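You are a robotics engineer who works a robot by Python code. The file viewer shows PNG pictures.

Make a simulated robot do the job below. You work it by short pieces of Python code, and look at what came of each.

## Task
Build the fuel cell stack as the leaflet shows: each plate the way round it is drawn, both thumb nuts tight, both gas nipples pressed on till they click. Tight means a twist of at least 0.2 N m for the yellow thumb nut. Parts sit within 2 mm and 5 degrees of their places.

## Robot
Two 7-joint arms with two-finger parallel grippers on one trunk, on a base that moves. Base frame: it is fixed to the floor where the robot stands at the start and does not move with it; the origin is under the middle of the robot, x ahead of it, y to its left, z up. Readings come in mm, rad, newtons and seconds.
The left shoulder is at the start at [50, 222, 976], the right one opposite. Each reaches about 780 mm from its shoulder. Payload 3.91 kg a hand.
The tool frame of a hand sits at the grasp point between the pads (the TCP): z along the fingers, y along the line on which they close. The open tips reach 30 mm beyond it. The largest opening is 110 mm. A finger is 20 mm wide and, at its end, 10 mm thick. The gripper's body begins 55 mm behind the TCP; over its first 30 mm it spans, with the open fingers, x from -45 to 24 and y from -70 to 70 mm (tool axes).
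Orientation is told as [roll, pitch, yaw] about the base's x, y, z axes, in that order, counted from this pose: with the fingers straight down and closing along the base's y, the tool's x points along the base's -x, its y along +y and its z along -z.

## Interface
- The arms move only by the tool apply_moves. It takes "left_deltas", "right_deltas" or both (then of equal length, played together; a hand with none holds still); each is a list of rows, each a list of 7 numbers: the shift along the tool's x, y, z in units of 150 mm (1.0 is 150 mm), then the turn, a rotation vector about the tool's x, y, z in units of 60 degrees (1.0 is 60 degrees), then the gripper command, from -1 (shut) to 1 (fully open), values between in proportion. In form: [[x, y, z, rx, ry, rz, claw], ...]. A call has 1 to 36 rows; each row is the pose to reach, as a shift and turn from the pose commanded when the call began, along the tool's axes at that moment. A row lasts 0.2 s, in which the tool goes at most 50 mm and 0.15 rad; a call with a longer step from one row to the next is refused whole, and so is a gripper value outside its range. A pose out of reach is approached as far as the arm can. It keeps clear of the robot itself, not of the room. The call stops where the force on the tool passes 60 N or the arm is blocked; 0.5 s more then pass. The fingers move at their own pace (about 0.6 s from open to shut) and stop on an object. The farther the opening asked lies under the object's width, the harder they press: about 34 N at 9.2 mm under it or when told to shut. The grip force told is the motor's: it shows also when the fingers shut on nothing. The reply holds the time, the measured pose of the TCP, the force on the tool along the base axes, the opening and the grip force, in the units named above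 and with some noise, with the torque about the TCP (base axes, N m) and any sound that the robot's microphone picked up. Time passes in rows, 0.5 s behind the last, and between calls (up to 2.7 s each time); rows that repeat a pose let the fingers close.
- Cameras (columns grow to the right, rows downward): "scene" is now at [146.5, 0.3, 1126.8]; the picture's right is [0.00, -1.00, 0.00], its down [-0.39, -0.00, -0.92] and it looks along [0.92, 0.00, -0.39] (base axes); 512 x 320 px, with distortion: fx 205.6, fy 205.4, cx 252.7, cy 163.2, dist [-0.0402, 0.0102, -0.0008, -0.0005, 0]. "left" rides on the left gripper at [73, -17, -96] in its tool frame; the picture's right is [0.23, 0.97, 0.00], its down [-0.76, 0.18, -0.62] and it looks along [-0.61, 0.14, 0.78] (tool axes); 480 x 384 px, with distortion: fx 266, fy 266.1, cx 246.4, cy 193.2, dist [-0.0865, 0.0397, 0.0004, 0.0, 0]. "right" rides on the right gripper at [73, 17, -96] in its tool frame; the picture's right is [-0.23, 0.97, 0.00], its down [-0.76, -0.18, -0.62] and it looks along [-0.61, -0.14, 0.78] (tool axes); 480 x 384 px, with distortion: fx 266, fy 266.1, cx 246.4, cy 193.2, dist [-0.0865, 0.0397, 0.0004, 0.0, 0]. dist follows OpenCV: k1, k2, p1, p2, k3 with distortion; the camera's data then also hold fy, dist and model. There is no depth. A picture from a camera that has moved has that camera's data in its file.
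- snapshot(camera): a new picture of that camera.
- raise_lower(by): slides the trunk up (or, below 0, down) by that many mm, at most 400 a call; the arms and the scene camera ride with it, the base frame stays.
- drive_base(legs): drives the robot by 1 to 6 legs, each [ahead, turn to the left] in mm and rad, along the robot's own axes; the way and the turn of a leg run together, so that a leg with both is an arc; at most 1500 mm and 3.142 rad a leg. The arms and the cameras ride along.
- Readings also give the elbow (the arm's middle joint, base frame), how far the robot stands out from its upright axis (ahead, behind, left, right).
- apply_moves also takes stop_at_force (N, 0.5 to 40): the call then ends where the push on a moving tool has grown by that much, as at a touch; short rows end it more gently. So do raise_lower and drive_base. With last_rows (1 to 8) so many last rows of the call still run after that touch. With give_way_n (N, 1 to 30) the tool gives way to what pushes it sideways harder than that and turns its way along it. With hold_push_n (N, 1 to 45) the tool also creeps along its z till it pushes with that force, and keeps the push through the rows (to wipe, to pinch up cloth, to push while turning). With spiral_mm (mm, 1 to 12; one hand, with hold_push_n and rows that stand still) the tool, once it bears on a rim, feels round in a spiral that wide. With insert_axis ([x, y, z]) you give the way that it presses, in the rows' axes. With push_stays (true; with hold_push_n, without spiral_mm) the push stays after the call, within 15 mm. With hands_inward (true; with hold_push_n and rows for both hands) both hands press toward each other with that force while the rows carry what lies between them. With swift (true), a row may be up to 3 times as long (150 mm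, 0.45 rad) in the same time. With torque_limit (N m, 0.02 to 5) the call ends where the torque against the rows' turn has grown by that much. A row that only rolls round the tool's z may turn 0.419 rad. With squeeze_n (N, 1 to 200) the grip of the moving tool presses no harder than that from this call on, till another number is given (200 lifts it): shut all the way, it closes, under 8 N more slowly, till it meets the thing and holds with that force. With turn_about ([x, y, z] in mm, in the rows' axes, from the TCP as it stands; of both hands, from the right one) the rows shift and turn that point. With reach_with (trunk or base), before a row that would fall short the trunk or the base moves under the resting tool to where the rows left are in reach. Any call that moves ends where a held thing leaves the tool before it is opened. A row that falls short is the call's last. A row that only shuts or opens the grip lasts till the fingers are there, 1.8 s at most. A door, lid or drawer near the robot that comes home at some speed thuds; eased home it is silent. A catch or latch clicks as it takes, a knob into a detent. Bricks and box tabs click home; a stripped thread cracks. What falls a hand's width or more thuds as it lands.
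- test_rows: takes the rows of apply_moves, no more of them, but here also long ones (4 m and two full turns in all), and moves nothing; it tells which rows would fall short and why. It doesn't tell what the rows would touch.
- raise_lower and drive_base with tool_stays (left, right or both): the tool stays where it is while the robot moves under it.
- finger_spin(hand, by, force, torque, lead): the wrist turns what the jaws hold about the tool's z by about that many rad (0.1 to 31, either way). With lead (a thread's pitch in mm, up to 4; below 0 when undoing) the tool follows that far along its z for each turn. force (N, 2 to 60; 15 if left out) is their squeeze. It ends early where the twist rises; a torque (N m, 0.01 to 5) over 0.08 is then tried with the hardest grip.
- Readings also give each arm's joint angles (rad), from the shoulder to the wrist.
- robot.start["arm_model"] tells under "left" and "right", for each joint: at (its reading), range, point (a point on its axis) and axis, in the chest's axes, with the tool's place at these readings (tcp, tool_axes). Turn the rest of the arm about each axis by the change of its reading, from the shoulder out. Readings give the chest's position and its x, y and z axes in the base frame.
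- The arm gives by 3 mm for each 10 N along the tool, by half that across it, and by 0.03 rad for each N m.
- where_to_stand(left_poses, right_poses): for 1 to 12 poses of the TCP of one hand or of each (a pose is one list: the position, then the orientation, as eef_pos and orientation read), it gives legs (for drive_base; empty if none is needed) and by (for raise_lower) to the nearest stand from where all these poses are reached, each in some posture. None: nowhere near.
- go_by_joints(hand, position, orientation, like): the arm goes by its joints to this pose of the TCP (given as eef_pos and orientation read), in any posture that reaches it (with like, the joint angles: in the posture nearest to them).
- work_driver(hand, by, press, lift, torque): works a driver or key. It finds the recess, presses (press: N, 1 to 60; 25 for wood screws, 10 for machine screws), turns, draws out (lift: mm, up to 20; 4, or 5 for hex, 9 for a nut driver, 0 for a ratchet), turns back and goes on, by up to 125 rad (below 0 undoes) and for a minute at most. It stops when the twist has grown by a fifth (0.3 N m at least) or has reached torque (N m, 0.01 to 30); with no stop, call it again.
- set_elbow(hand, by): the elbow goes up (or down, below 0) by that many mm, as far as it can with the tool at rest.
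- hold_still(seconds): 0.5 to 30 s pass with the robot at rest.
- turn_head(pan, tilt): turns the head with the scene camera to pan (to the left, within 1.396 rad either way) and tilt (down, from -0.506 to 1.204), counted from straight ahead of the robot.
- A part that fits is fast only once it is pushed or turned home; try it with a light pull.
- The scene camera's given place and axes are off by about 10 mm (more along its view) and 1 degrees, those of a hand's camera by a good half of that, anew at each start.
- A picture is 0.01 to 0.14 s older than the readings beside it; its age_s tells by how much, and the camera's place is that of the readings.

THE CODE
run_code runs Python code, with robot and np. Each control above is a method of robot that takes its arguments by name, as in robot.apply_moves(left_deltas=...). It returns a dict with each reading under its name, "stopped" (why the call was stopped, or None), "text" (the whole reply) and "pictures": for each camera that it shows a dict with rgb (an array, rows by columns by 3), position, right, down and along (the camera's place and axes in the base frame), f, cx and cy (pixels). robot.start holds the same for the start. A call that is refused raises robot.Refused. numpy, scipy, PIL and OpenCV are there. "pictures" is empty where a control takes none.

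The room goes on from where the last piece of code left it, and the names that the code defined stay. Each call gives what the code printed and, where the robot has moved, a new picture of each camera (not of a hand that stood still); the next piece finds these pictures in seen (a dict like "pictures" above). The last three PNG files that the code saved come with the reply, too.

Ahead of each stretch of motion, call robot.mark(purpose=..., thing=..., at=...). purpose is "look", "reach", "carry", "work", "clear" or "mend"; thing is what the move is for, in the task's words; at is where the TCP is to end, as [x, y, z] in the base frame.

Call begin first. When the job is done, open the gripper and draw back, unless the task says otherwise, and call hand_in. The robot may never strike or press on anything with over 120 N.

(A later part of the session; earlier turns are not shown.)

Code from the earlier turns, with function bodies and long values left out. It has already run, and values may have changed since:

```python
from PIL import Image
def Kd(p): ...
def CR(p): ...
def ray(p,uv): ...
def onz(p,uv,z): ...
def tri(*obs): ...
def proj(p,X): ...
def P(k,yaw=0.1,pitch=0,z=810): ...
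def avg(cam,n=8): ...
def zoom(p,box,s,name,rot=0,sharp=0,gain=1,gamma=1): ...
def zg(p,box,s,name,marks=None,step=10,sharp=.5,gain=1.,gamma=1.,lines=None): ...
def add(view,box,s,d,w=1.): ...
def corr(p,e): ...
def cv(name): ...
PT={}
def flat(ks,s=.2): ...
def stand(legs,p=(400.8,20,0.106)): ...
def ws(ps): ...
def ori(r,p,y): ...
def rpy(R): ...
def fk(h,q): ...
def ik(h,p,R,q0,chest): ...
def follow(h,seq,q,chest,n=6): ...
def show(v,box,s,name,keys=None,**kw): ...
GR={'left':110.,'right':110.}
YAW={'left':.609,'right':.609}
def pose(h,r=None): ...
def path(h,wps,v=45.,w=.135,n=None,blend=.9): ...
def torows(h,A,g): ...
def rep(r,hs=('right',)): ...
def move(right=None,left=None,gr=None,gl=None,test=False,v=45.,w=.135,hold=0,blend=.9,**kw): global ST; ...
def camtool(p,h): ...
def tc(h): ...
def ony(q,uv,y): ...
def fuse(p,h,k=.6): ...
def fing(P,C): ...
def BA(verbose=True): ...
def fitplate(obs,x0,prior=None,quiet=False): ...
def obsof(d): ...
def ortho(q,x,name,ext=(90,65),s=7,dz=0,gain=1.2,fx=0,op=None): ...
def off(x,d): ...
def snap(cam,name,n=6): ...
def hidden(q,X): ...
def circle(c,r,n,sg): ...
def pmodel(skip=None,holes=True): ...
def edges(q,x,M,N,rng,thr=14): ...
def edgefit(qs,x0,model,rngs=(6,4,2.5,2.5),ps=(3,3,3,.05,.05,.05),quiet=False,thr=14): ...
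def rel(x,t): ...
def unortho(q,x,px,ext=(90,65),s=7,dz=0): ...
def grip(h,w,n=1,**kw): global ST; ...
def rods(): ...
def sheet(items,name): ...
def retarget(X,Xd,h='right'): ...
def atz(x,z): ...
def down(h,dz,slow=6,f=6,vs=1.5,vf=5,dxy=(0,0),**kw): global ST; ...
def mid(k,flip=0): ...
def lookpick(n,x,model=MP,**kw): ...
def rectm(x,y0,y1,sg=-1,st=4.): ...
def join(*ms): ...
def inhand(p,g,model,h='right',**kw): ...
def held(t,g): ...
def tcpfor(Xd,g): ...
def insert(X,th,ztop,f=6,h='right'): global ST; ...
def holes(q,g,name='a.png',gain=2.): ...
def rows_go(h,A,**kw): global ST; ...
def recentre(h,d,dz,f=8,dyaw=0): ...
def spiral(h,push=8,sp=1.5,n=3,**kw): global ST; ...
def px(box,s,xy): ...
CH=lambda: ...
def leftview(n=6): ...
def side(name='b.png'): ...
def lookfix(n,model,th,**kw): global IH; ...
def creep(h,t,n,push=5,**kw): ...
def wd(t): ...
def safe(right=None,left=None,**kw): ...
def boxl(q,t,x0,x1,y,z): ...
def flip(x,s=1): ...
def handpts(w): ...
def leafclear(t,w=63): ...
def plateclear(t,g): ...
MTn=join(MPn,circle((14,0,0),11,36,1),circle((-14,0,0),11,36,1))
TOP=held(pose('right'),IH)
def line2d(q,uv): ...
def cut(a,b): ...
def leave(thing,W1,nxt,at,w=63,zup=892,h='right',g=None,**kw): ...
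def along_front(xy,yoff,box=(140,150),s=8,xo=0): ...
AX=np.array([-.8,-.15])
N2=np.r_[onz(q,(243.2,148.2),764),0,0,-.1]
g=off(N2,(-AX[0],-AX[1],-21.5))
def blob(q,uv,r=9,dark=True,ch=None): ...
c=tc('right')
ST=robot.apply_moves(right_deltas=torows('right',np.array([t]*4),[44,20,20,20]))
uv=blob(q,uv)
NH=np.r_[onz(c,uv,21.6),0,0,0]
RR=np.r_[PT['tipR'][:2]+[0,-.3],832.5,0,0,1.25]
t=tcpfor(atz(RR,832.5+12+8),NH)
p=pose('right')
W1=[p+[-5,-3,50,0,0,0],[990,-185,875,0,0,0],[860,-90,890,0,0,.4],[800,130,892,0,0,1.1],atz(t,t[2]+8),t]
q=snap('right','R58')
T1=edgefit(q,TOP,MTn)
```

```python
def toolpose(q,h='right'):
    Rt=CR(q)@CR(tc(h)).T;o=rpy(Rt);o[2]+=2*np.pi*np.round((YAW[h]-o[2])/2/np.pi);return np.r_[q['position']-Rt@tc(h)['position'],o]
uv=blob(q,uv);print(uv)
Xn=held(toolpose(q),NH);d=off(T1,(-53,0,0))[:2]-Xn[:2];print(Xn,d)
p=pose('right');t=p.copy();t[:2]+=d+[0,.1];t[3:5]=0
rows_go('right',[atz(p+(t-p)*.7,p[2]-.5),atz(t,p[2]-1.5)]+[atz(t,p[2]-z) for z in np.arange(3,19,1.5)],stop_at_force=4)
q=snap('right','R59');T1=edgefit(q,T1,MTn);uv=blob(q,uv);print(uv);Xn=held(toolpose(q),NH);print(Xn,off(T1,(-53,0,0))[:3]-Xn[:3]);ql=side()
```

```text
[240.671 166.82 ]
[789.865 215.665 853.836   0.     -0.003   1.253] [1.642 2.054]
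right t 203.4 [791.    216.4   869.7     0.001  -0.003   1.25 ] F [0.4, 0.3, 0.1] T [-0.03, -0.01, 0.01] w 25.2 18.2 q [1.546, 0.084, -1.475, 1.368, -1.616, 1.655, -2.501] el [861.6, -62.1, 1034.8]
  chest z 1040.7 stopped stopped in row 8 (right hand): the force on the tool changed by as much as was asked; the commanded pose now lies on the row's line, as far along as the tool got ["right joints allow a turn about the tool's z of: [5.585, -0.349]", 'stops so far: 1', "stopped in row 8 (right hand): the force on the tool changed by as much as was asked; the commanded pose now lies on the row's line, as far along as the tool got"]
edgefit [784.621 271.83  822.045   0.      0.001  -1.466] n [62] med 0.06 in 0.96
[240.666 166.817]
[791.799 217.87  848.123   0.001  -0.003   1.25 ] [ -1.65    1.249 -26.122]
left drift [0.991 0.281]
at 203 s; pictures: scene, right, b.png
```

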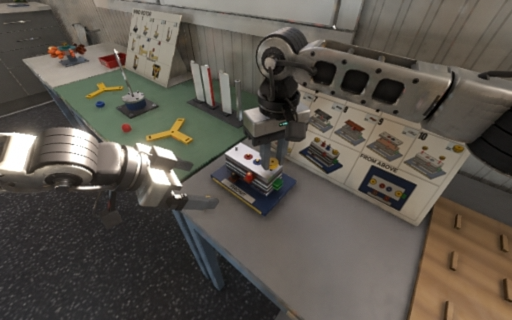

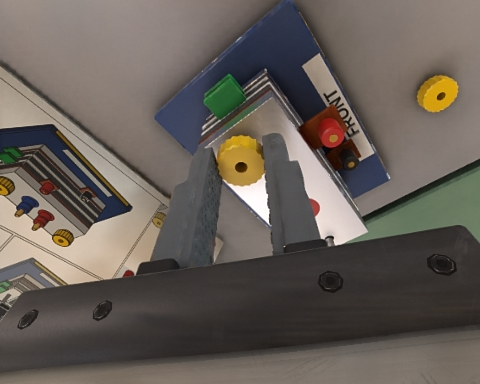

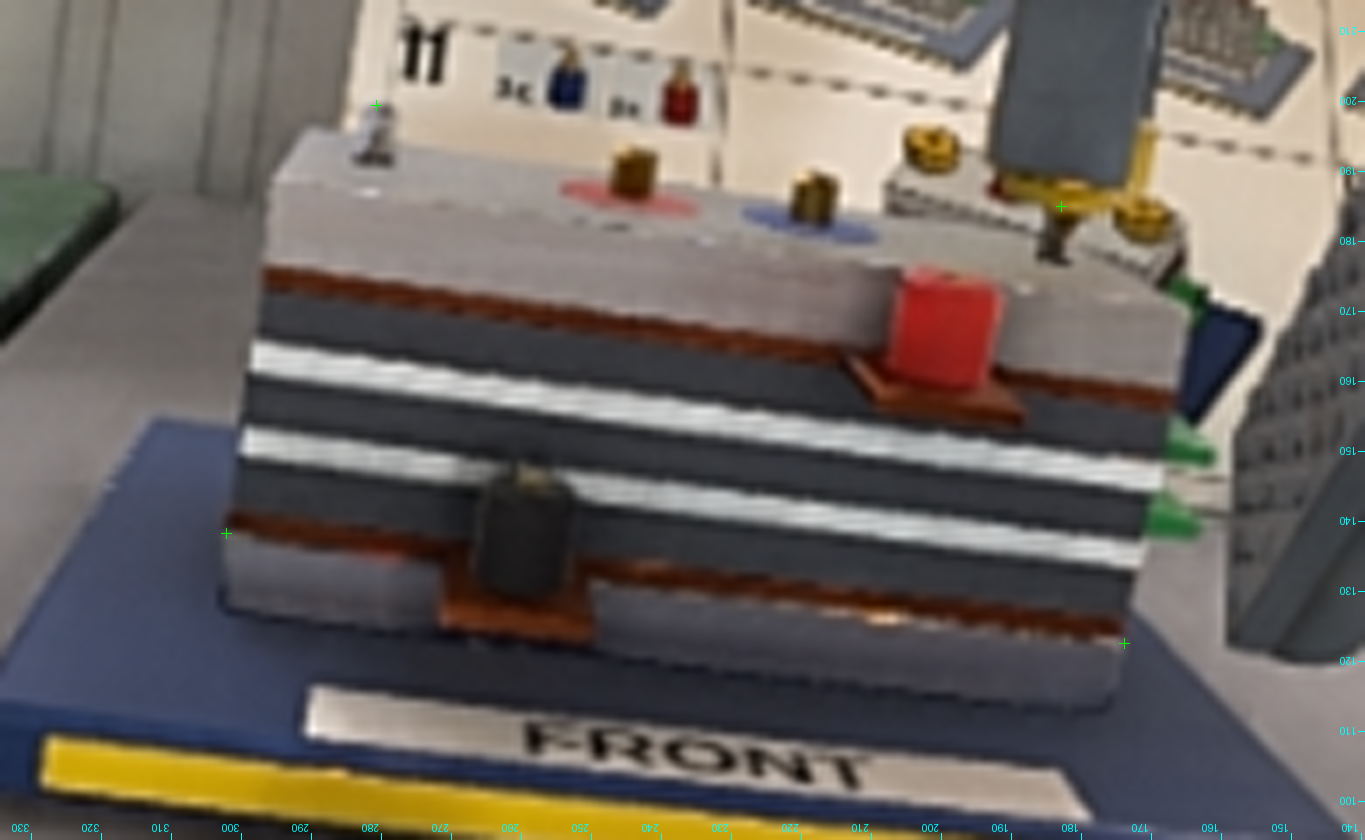

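```python
ql=leftview(14);c=tc('right');tp=toolpose(q)
def cyl(q,ctr,r,zs): return [proj(q,circle(np.r_[ctr[:2],z],r,40,1)[0][list(range(40))+[0]]) for z in zs]
zg(ql,(160,168,200,206),22,'a.png',marks=proj(ql,[atz(PT['tipR'],z) for z in (823.5,832.5,840,845,850)]),gain=1.5,step=5)
ortho(q,T1,'b.png',ext=(80,50),s=8)
for v in('R58','R59'):
    qq=cv(v);x=edgefit(qq,np.r_[T1[:3],0,0,-1.466],MTn,ps=(3,3,3,.002,.002,.002),thr=8);print(rel(off(x,(-53,0,0)),toolpose(qq))[:3])
```

```text
left drift [0.964 0.264]
edgefit [785.927 270.397 822.807  -0.      0.004  -1.466] n [62] med 0.08 in 0.93
[-3.118 -0.922 52.851]
edgefit [784.627 271.823 822.018   0.      0.     -1.466] n [62] med 0.06 in 0.96
[-1.374  1.907 47.711]
at 203 s; pictures: a.png, b.png
```

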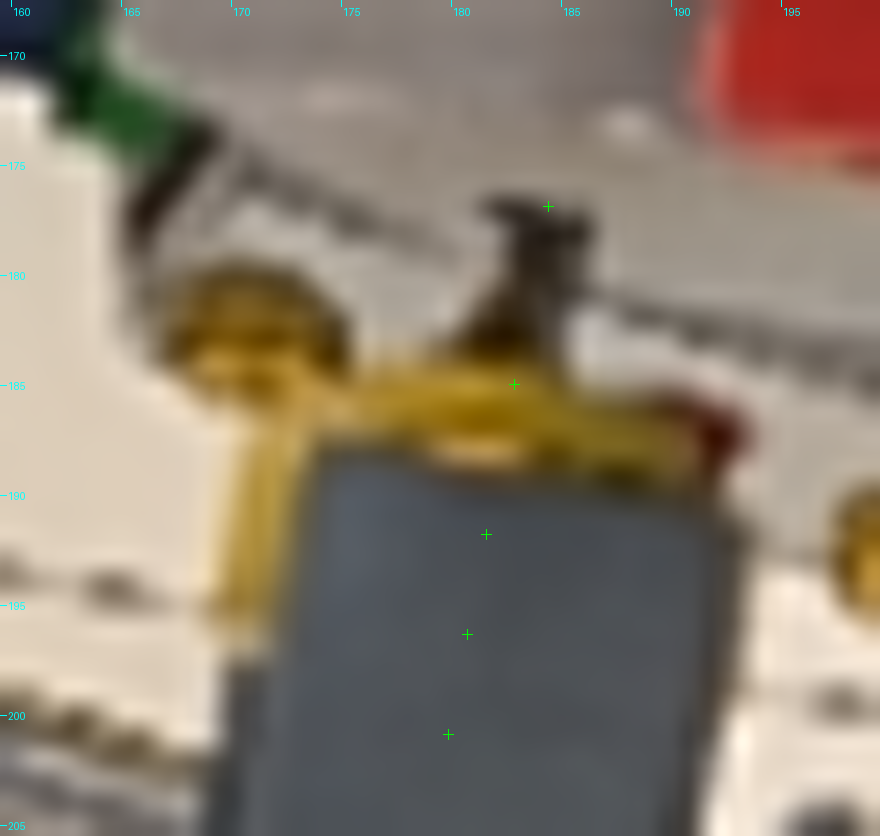

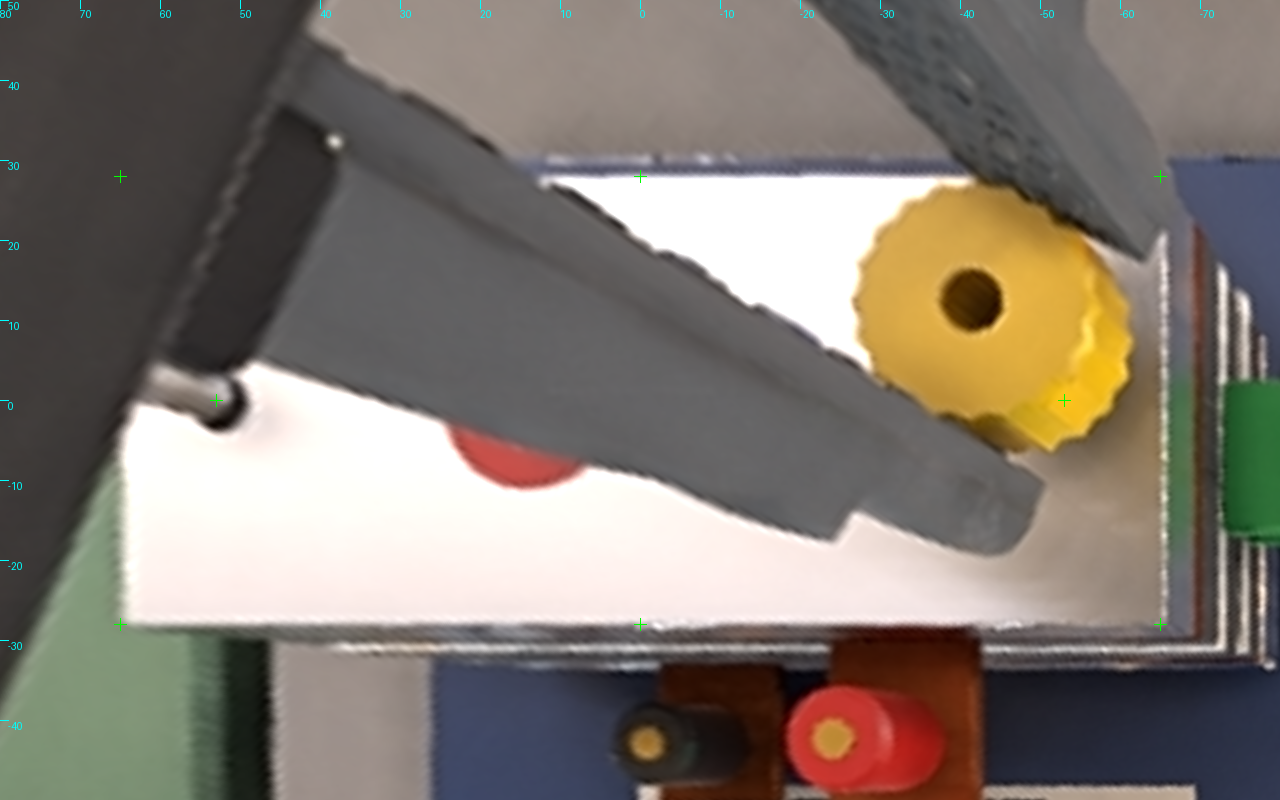

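```python
NH=np.r_[onz(c,uv,22.2),0,0,0]
p=pose('right');t=off(p,(-.3,1.8,0))
rows_go('right',[atz(t,p[2]+z) for z in (.8,.8,0,-1.2,-2.4,-3.6,-4.8,-6,-7.2,-8.4,-9.6)],stop_at_force=4)
def nutlook(n,h='right',s=-53):
    global T1
    q=snap(h,h[0].upper()+str(n));T1=edgefit(q,np.r_[T1[:3],0,0,-1.466],MTn,ps=(3,3,3,.003,.003,.003),thr=8);print('rod in tool',rel(off(T1,(s,0,0)),toolpose(q,h))[:3]);ortho(q,T1,'a.png',ext=(85,50),s=7);return q
q=nutlook(60);print(NH[:3],blob(q,uv));ql=side()
```

```text
right t 205.7 [789.1   216.    866.6     0.003  -0.001   1.25 ] F [-0.6, -1.2, -0.4] T [-0.02, 0.04, 0.01] w 25.0 18.1 q [1.539, 0.084, -1.48, 1.374, -1.62, 1.649, -2.496] el [861.0, -62.4, 1031.8]
  chest z 1040.7 stopped stopped in row 9 (right hand): the force on the tool changed by as much as was asked; the commanded pose now lies on the row's line, as far along as the tool got ["right joints allow a turn about the tool's z of: [5.585, -0.349]", 'stops so far: 1', "stopped in row 9 (right hand): the force on the tool changed by as much as was asked; the commanded pose now lies on the row's line, as far along as the tool got"]
edgefit [784.379 272.382 822.408  -0.     -0.     -1.464] n [56] med 0.07 in 0.89
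rod in tool [-2.379  0.008 43.635]
[-1.125 -0.093 22.2  ] [240.592 166.505]
left drift [0.982 0.233]
at 206 s; pictures: scene, right, a.png, b.png
```

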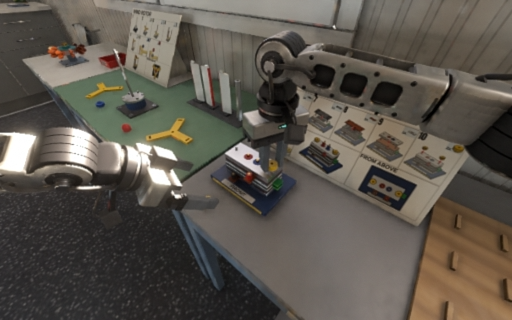

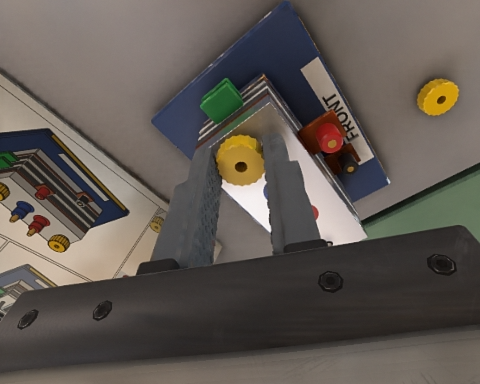

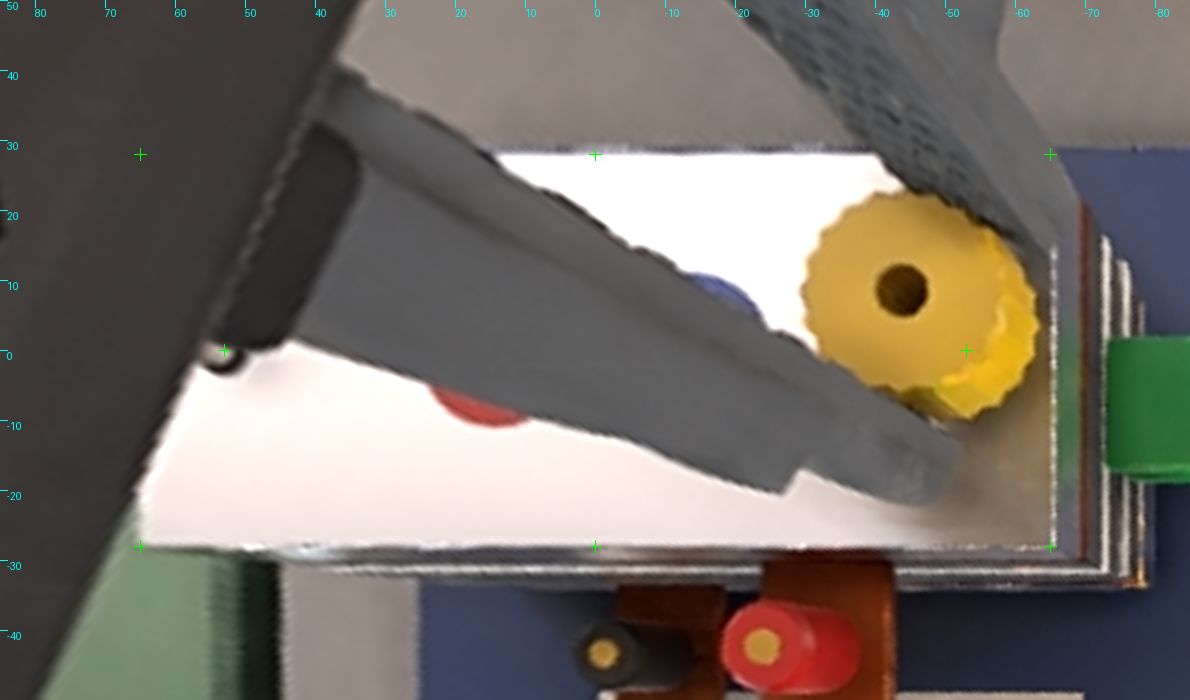

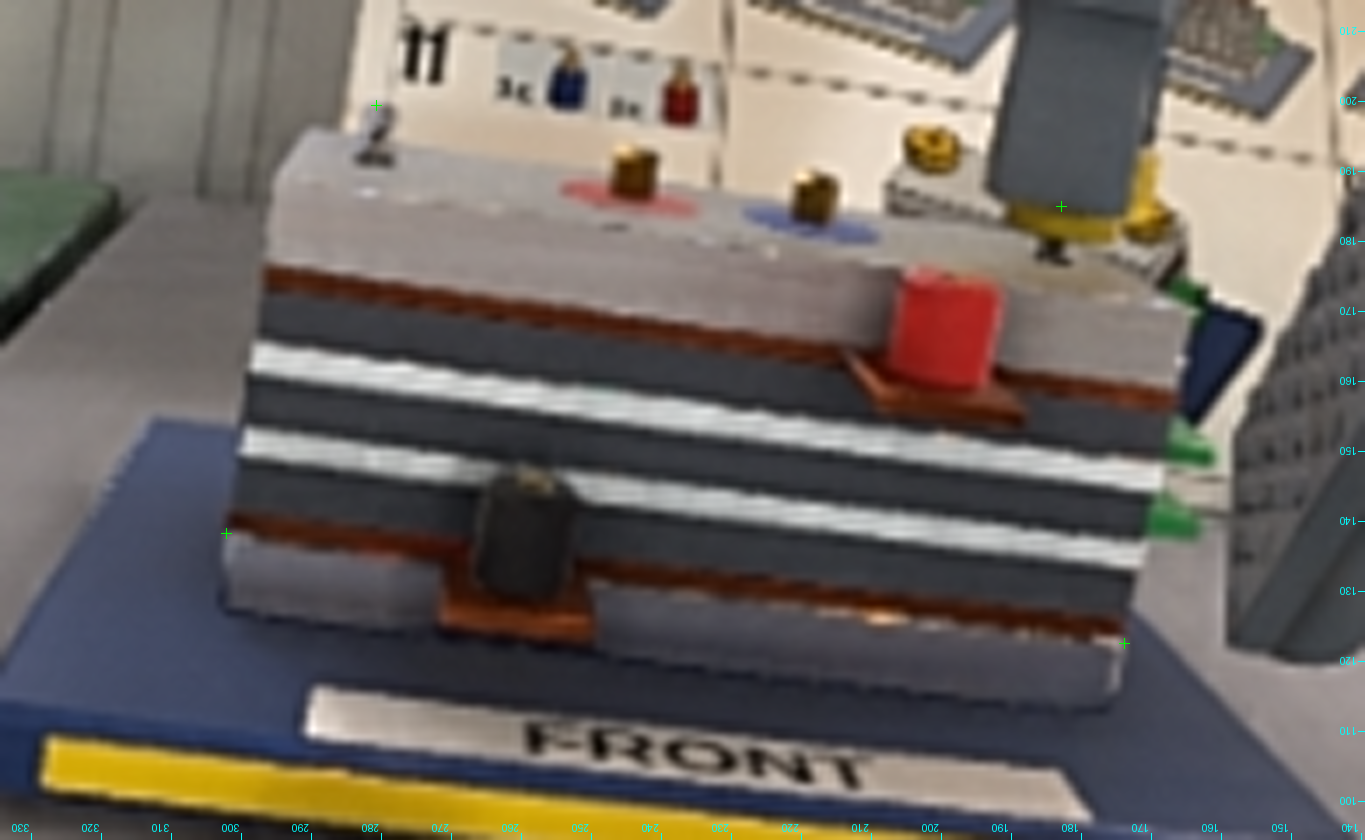

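```python
def turn(h,ang,d=(0,0,0),step=.35,**kw):
    global ST
    g=float(GR[h]/55-1);n=int(np.ceil(abs(ang)/step));d=[float(x)/150 for x in d]
    rows=([d+[0,0,0,g]] if any(d) else [])+[d+[0,0,float(a/(np.pi/3)),g] for a in np.linspace(0,ang,n+1)[1:]]
    q7=ST[h+'_joint angles'][6];y=pose(h)[5]
    ST=robot.apply_moves(**{h+'_deltas':rows},**kw);YAW[h]=y+(ST[h+'_joint angles'][6]-q7)*(-1 if h=='right' else 1);rep(ST,[h]);return ST
robot.mark(purpose='work',thing='right yellow thumb nut',at=atz(pose('right'),862)[:3].tolist())
turn('right',2.72,d=(-.9,0,0),hold_push_n=4,torque_limit=.15)
q=nutlook(61);print(blob(q,uv));ql=side()
```

```text
right t 208.0 [789.6   214.8   865.8     0.001  -0.005  -1.466] F [-1.0, -8.7, 2.9] T [-0.25, 0.06, 0.07] w 24.1 16.1 q [1.515, 0.079, -1.45, 1.368, -1.648, 1.679, 0.216] el [860.3, -57.7, 1027.0]
  chest z 1040.7 stopped None ["right joints allow a turn about the tool's z of: [2.793, -3.142]", 'stops so far: 1']
edgefit [784.14  268.795 823.925   0.003   0.001  -1.475] n [101] med 0.13 in 0.89
rod in tool [ 0.966 -0.375 41.59 ]
[239.707 163.785]
left drift [ 1.577 -0.183]
at 208 s; pictures: scene, right, a.png, b.png
```

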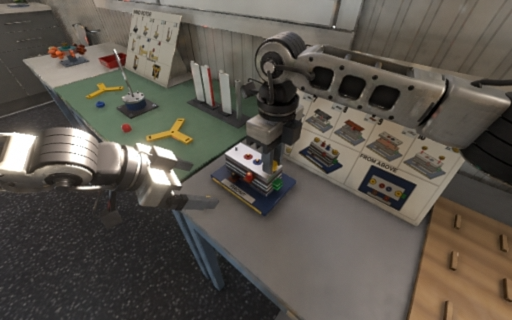

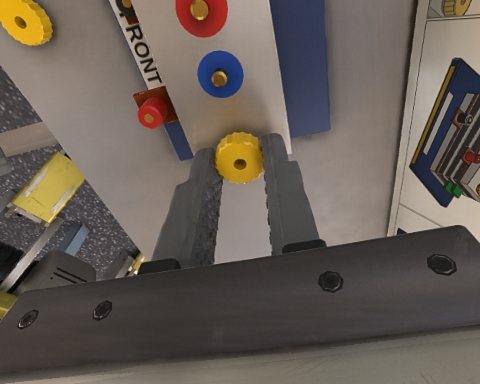

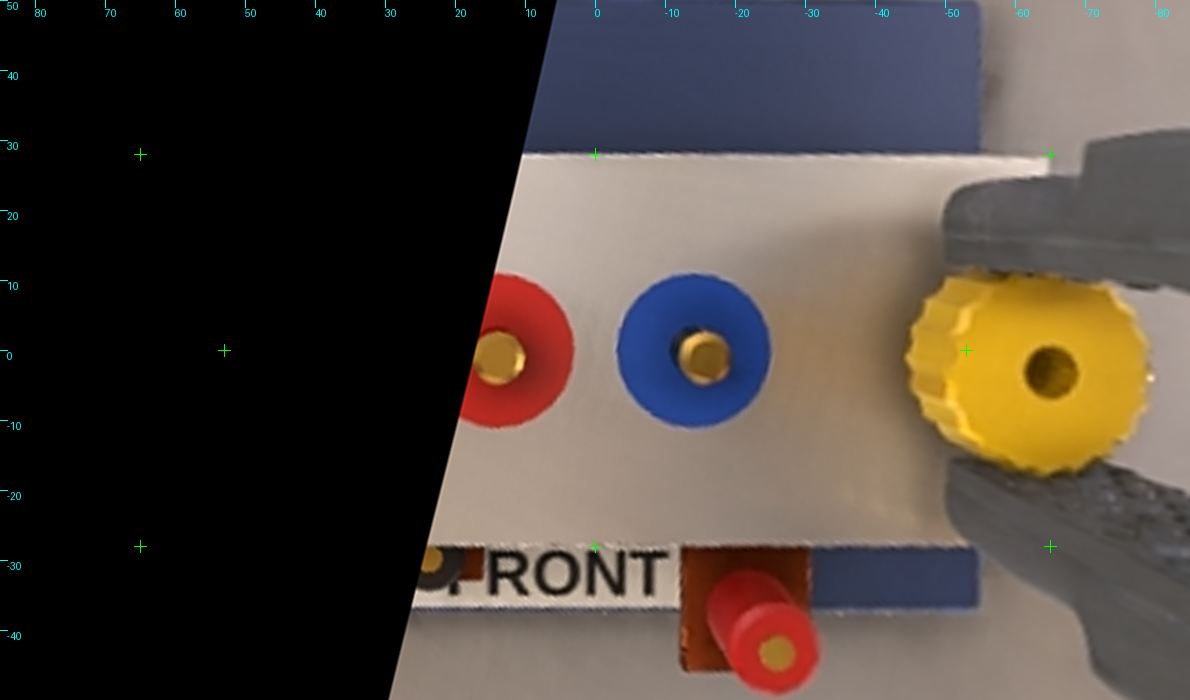

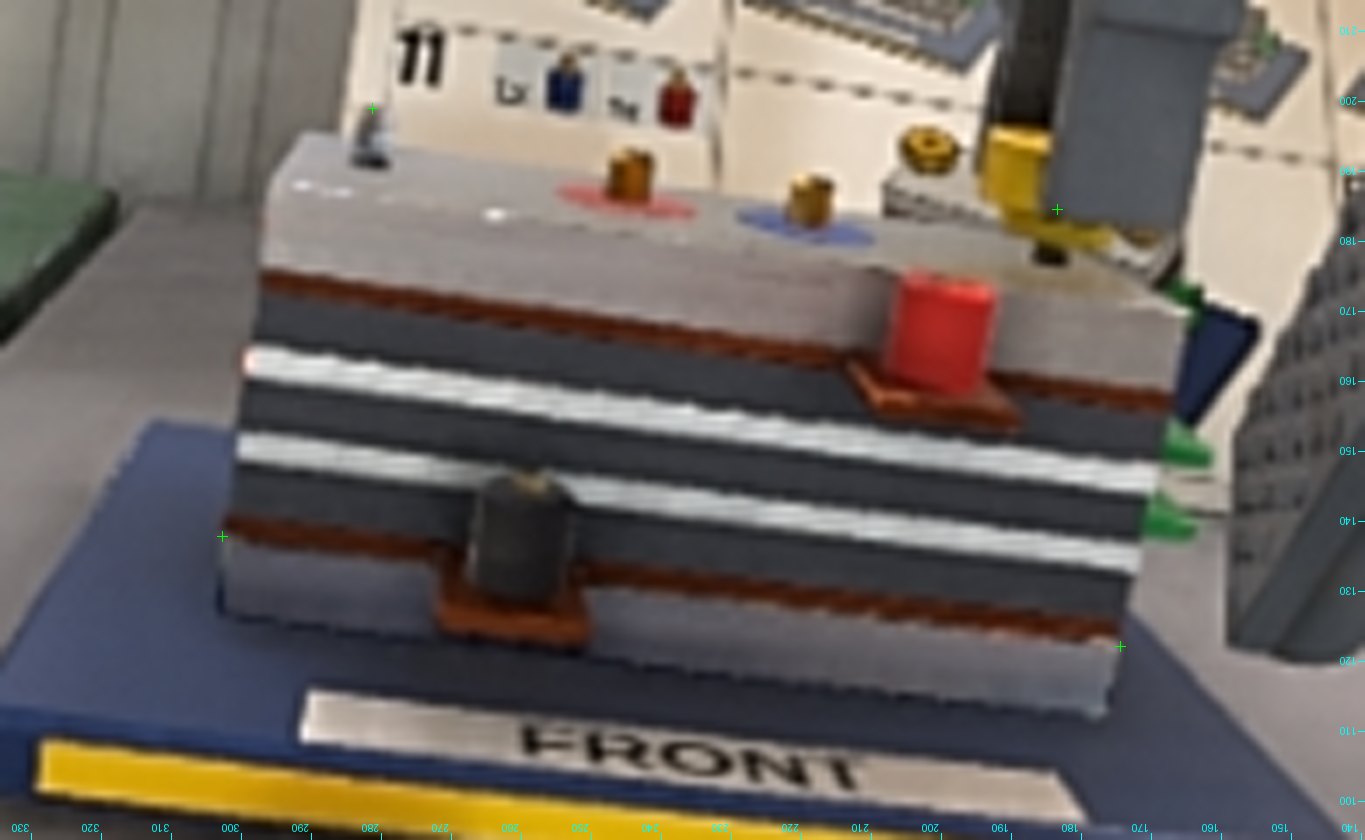

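```python
ql=leftview(14)
def nutside(ql,k,zb,name='a.png'):
    c0=proj(ql,atz(PT[k],zb+6))[0];kw=dict(gain=1.5)
    sheet([(ql,c0,20,16,kw),(ql,c0,20,16,dict(lines=cyl(ql,PT[k],12.5,(zb+3.5,zb+15))+cyl(ql,PT[k],8,(zb,823.5)),**kw))],name);Image.open(name).rotate(180).save(name)
nutside(ql,'tipR',827.5)
zg(q,(190,110,300,210),10,'b.png',gain=1.3,lines=cyl(q,off(T1,(-53,0,0)),12.5,(T1[2]+7.5,T1[2]+19))+cyl(q,off(T1,(-53,0,0)),3.1,(T1[2]+19,)))
```

```text
left drift [ 1.585 -0.198]
at 208 s; pictures: a.png, b.png
```

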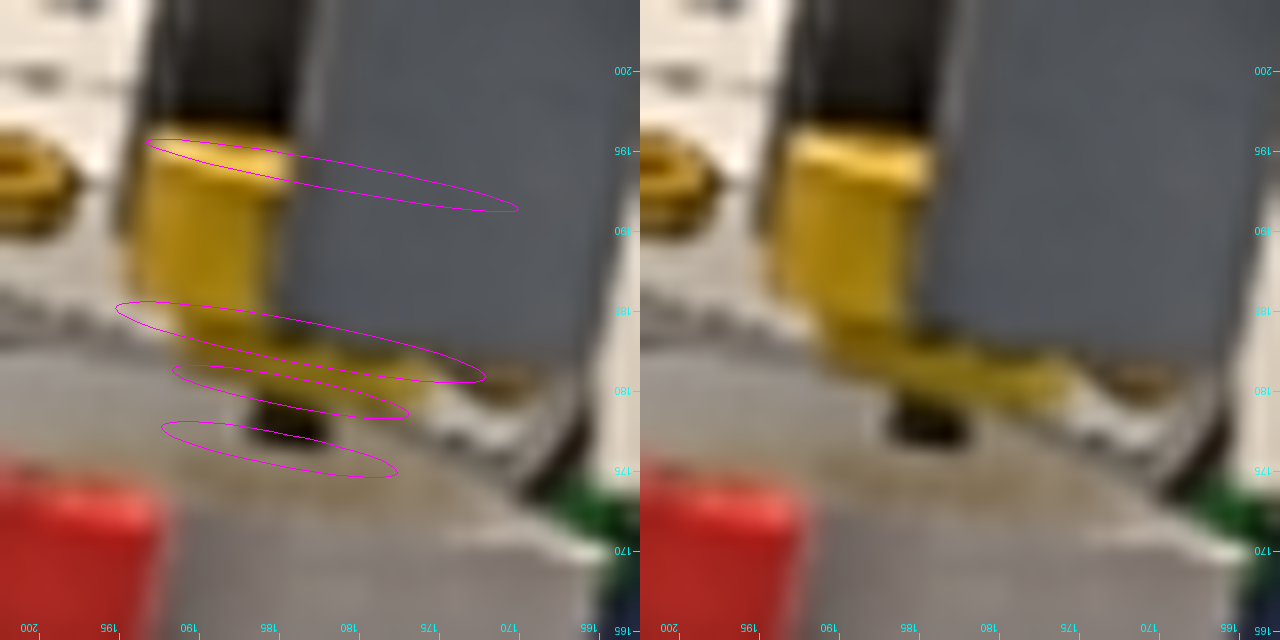

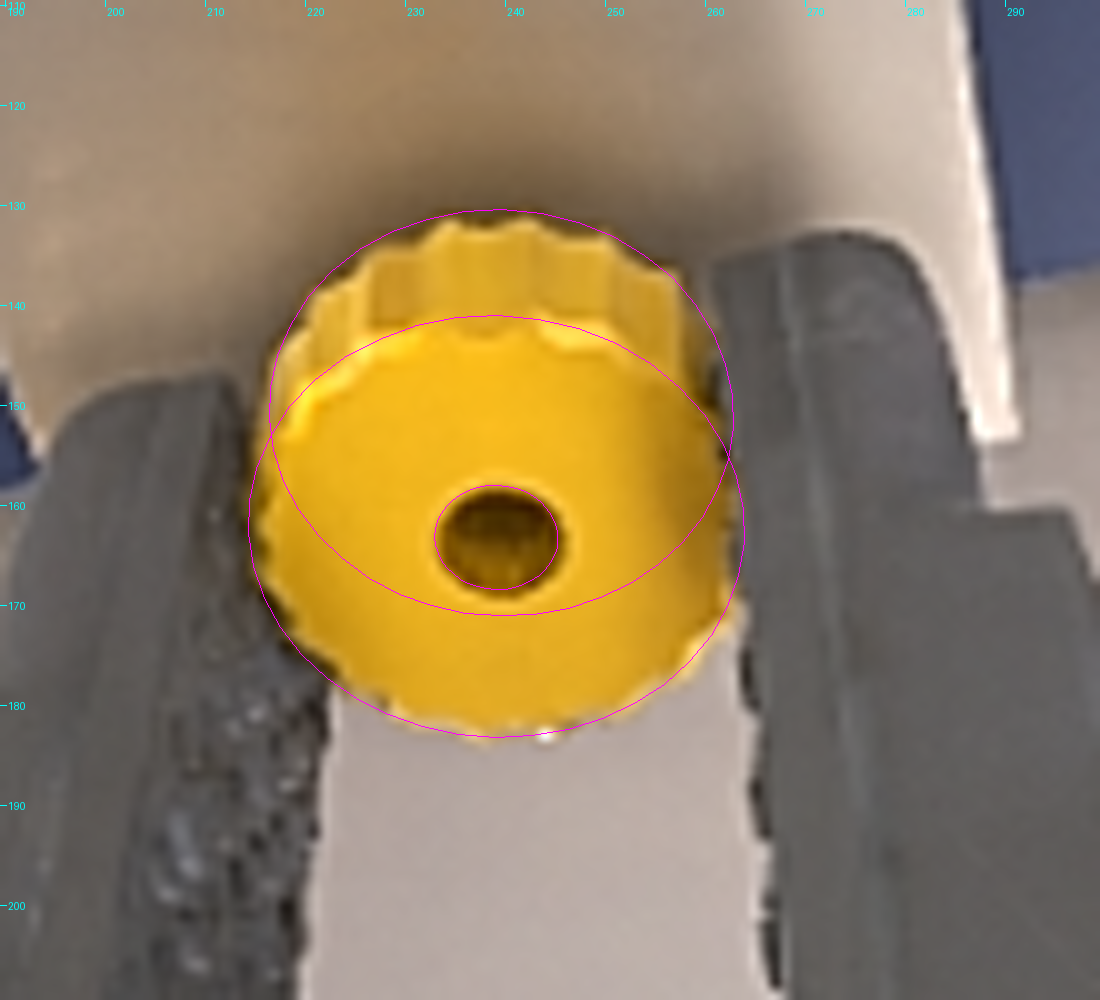

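```python
grip('right',32)
q=nutlook(62);uv=blob(q,uv);print(uv,onz(tc('right'),uv,22.2));ql=leftview(10);nutside(ql,'tipR',827.5,'b.png')
```

```text
right t 209.0 [789.6   214.8   865.9     0.001  -0.005  -1.466] F [0.1, -0.5, 0.0] T [0.02, 0.0, -0.03] w 32.2 0.1 q [1.515, 0.08, -1.45, 1.372, -1.646, 1.679, 0.218] el [860.3, -57.7, 1027.0]
  chest z 1040.7 stopped None ['left_mean force: [-0.18, 0.02, 0.18]', 'right_mean force: [0.16, -0.13, 0.07]', "right joints allow a turn about the tool's z of: [2.793, -3.142]", 'stops so far: 1']
edgefit [783.624 268.77  824.03    0.001   0.002  -1.465] n [104] med 0.13 in 0.88
rod in tool [ 1.038 -0.379 41.59 ]
[239.702 163.647] [ 0.821 -0.09  22.2  ]
left drift [1.027 0.   ]
at 209 s; pictures: scene, right, a.png, b.png
```

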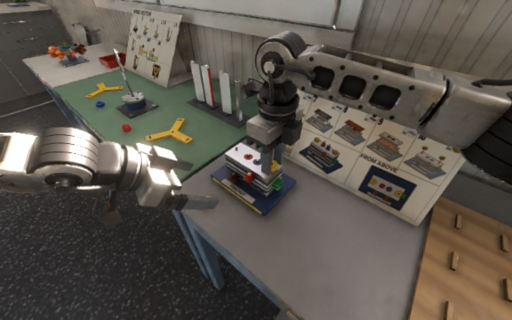

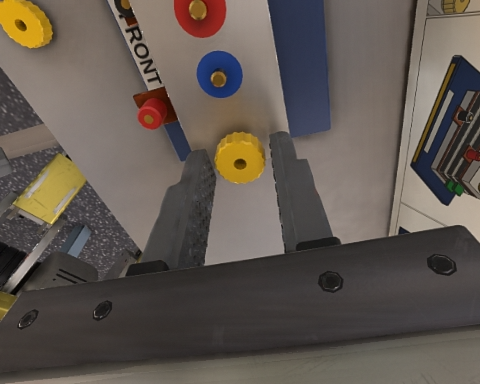

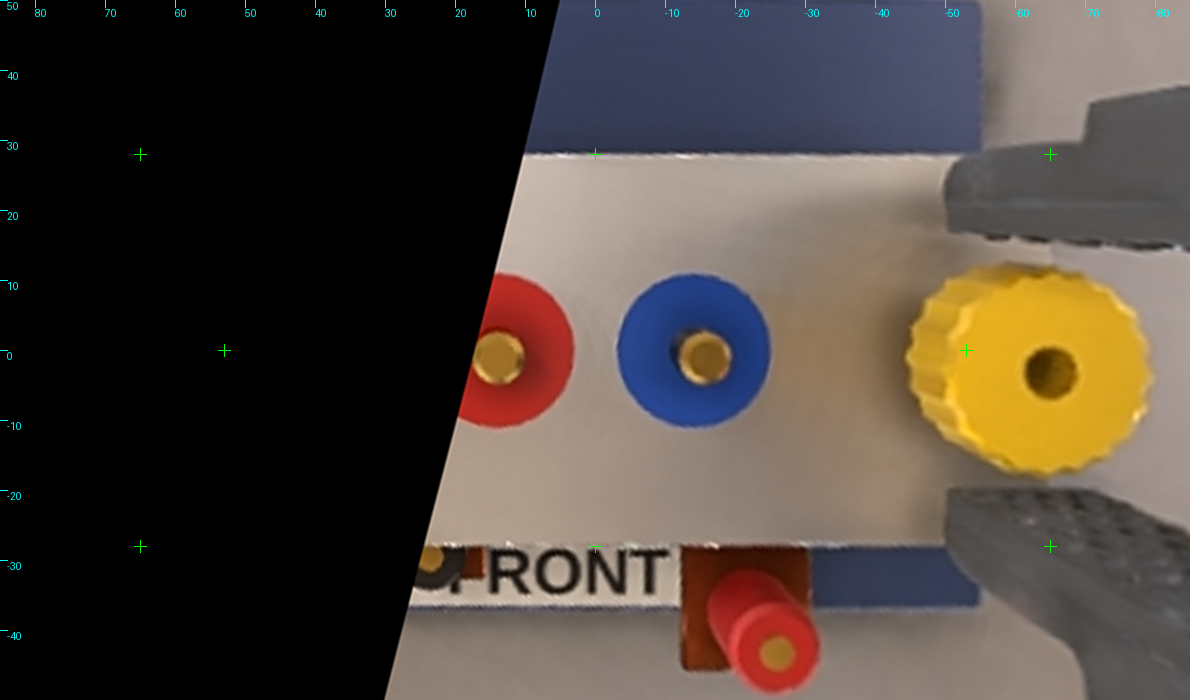

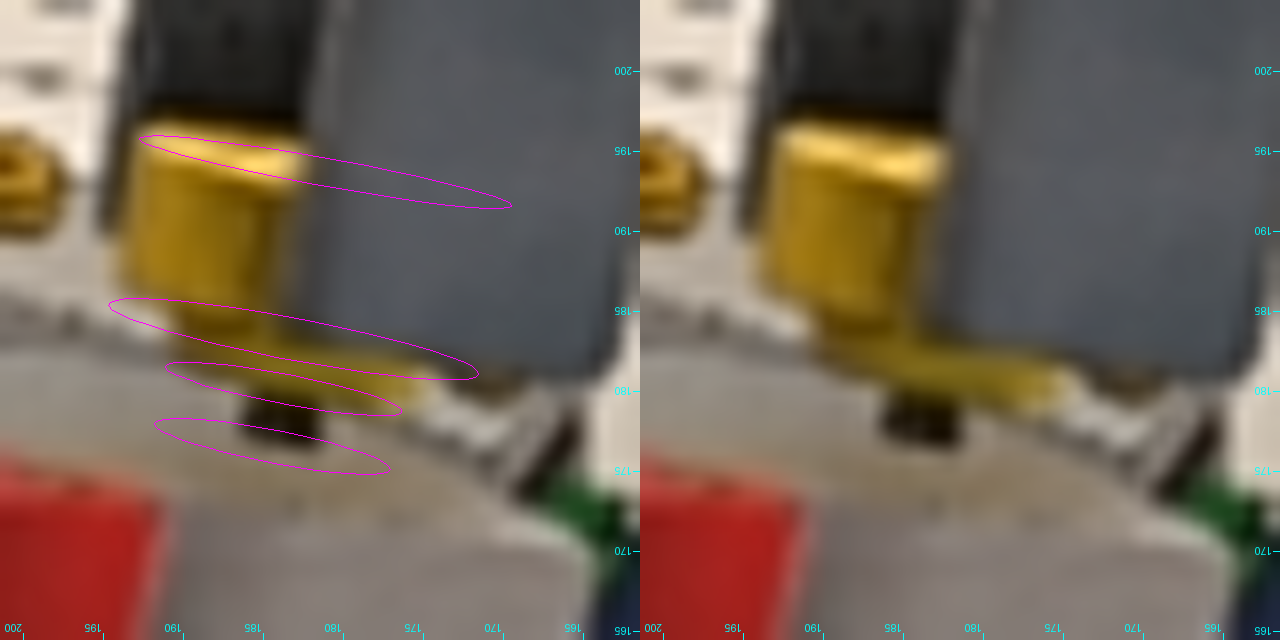

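```python
p=pose('right');rows_go('right',[off(p,(.7,0,0))])
ST=robot.finger_spin(hand='right',by=7,force=15,torque=.3,lead=1.25);rep(ST)
q=nutlook(63);uv=blob(q,uv);print(uv,onz(tc('right'),uv,22.2));ql=leftview(10);nutside(ql,'tipR',827.5,'b.png')
```

```text
right t 209.9 [790.2   218.7   862.4    -0.002   0.002  -1.472] F [-0.3, 0.1, -0.1] T [-0.03, -0.01, 0.05] w 32.2 0.1 q [1.511, 0.073, -1.452, 1.358, -1.653, 1.669, 0.218] el [858.5, -59.0, 1027.5]
  chest z 1040.7 stopped None ["right joints allow a turn about the tool's z of: [2.793, -3.142]", 'stops so far: 1']
right t 227.1 [788.6   215.4   862.     -0.005   0.011  -2.198] F [0.1, 0.6, -1.0] T [0.05, -0.02, 0.02] w 38.5 0.0 q [1.531, 0.089, -1.484, 1.382, -1.628, 1.635, 0.953] el [863.0, -62.1, 1032.5]
  chest z 1040.7 stopped None ['left_mean force: [0.34, 0.54, 0.19]', 'right_mean force: [0.13, -0.02, -0.02]', 'stops so far: 1', 'fingers rolled: 6.999', 'strokes: 4']
edgefit [782.273 268.893 823.353   0.022   0.006  -1.473] n [146] med 0.15 in 0.8
rod in tool [-1.503 -0.873 38.566]
[240.392 168.784] [-2.244 -0.528 22.2  ]
left drift [1.022 0.102]
at 227 s; pictures: scene, right, a.png, b.png
```

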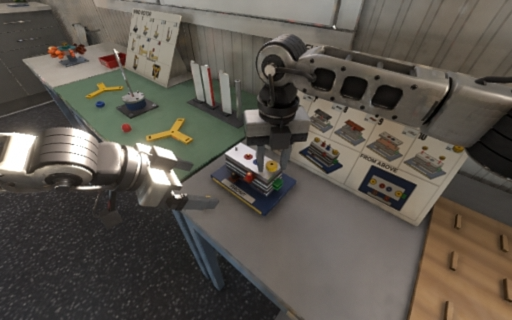

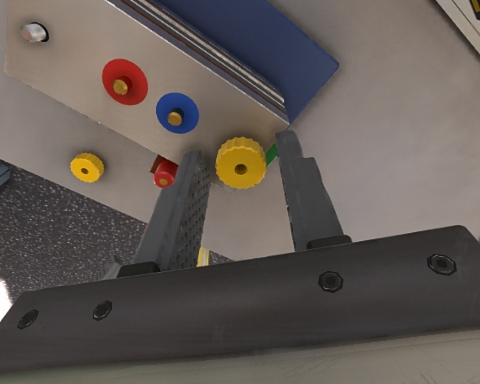

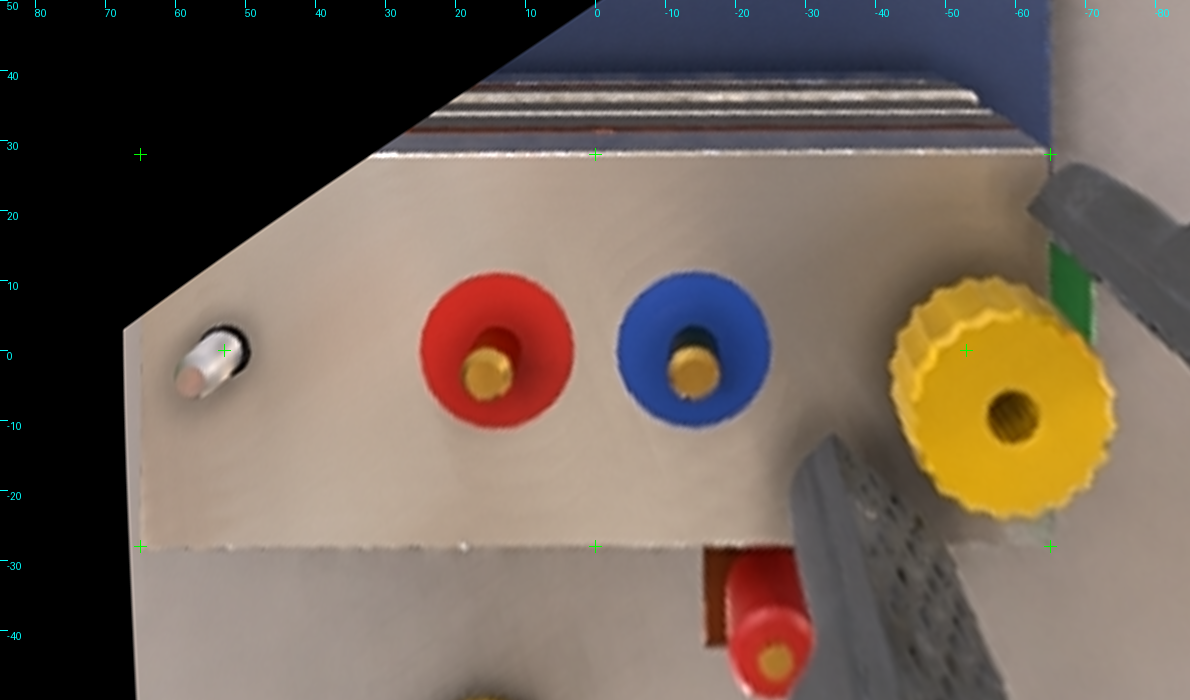

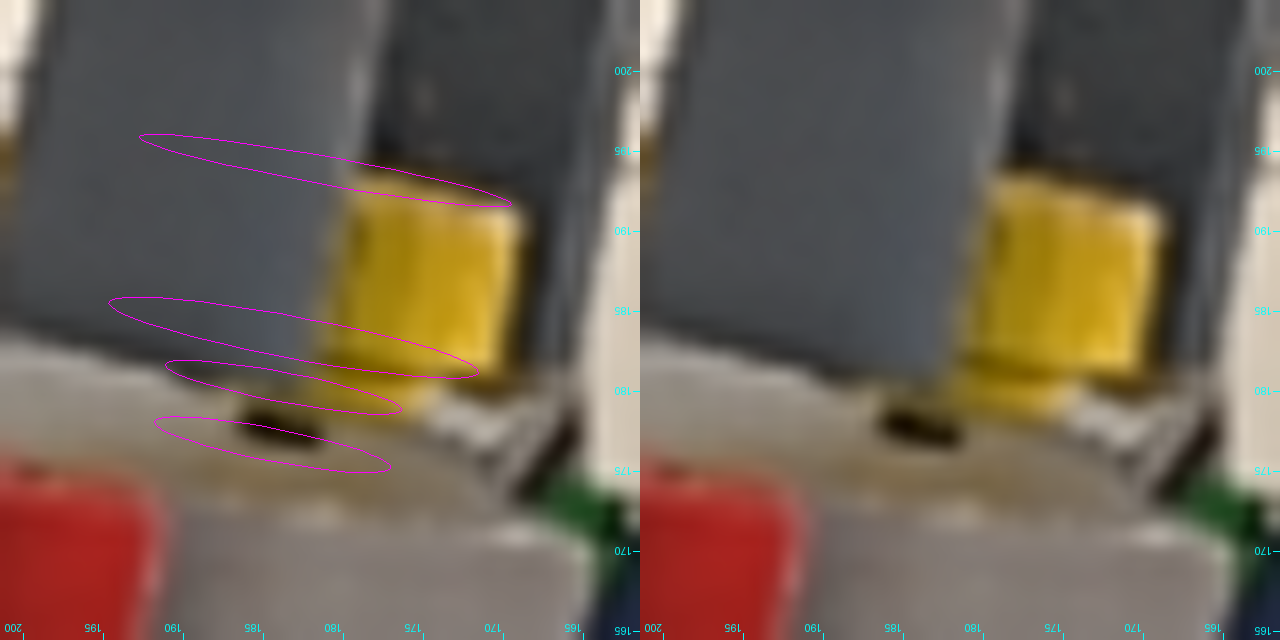

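```python
ST=robot.finger_spin(hand='right',by=26,force=15,torque=.3,lead=1.0);rep(ST)
q=nutlook(64);uv=blob(q,uv);print(uv,onz(tc('right'),uv,22.2));ql=leftview(10);nutside(ql,'tipR',823.5,'b.png')
```

```text
right t 281.9 [789.7   216.7   857.5     0.      0.017  -0.964] F [-0.1, -0.5, 0.4] T [0.01, 0.03, -0.03] w 38.8 0.1 q [1.562, 0.094, -1.539, 1.382, -1.581, 1.583, -0.281] el [864.9, -63.9, 1038.0]
  chest z 1040.7 stopped the twist at the wrist rose to the torque asked for ['left_mean force: [0.21, 0.09, -0.1]', 'right_mean force: [-0.47, 0.12, -0.01]', 'stops so far: 1', 'fingers rolled: 20.787', 'strokes: 10']
edgefit [784.268 268.488 823.526  -0.026  -0.002  -1.465] n [107] med 0.09 in 0.94
rod in tool [-1.465 -0.248 33.988]
[240.605 170.671] [-3.386 -0.712 22.2  ]
left drift [0.907 0.055]
at 282 s; pictures: scene, right, a.png, b.png
```

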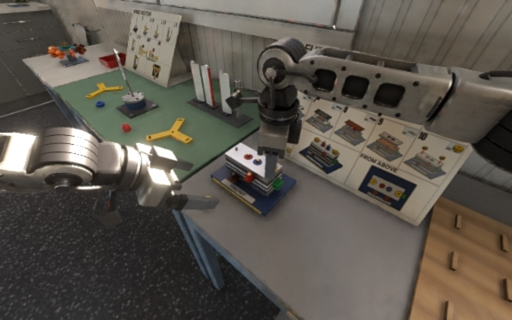

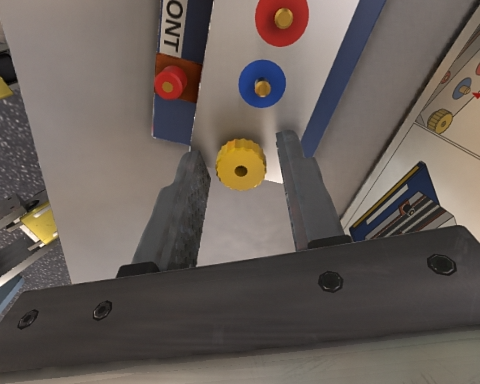

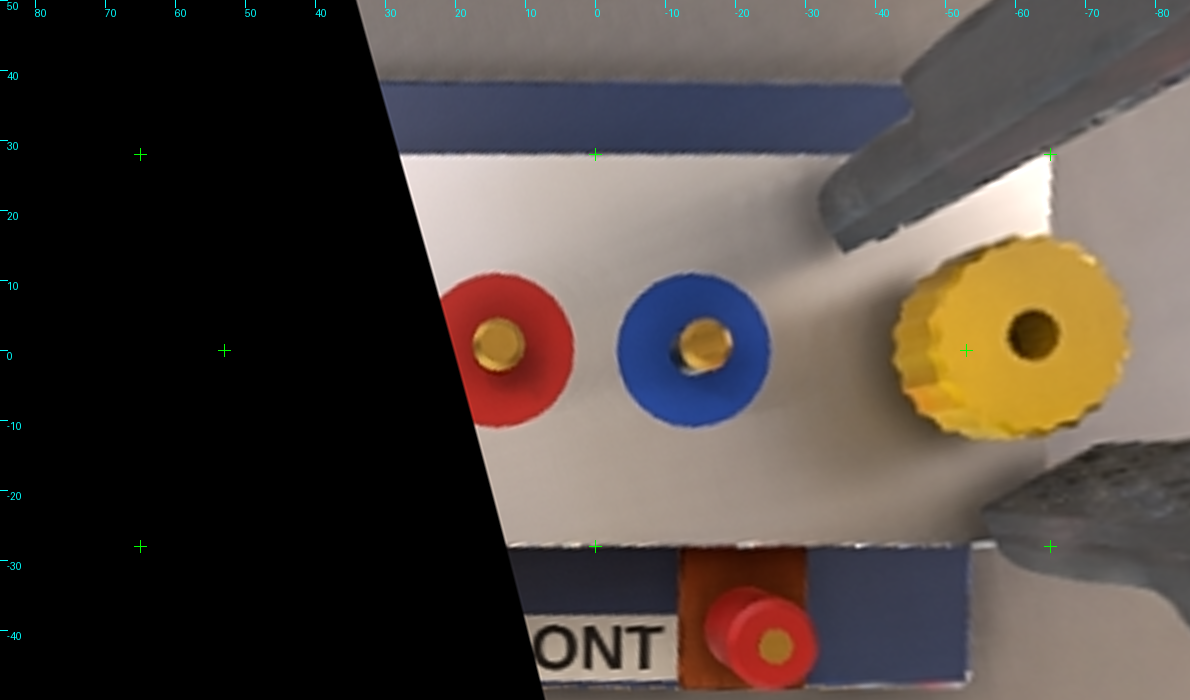

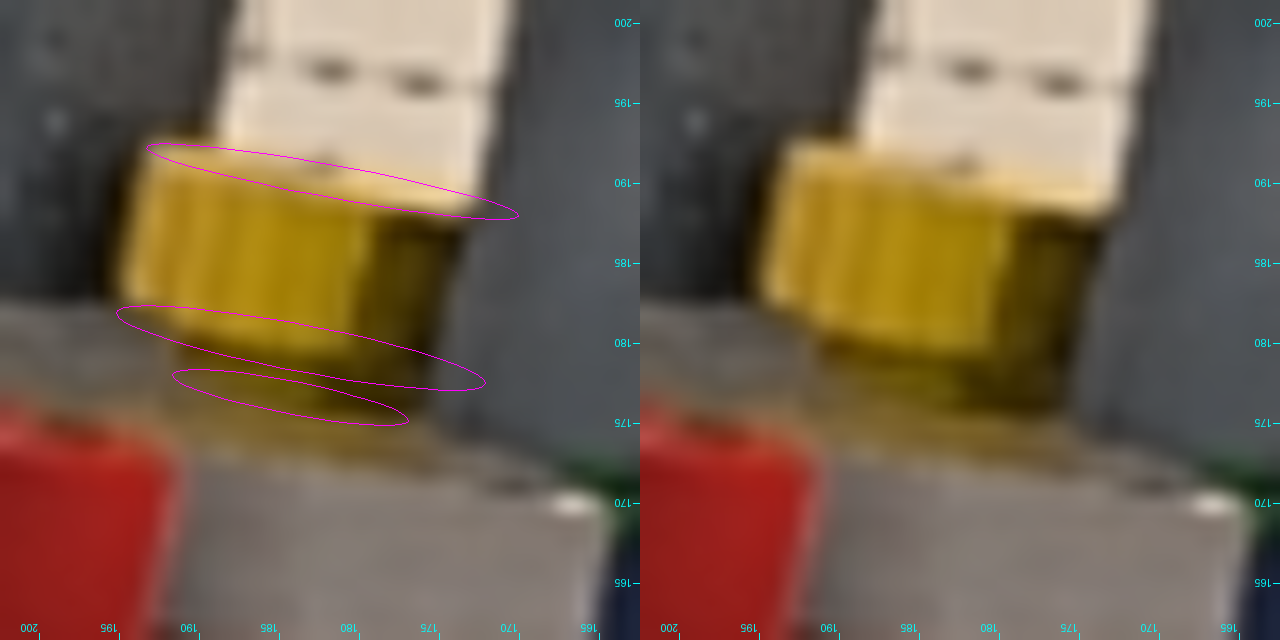

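```python
GR['right']=38.8; YAW['right']=-0.964
print(pose('right'),pose('left'),GR,YAW)
```

```text
[789.7   216.7   857.5     0.      0.017  -0.964] [635.7   291.1   846.     -0.003  -0.799  -0.145] {'left': np.float64(110.0), 'right': 38.8} {'left': np.float64(-0.15), 'right': -0.964}
at 282 s; pictures: none, as the robot has not moved
```

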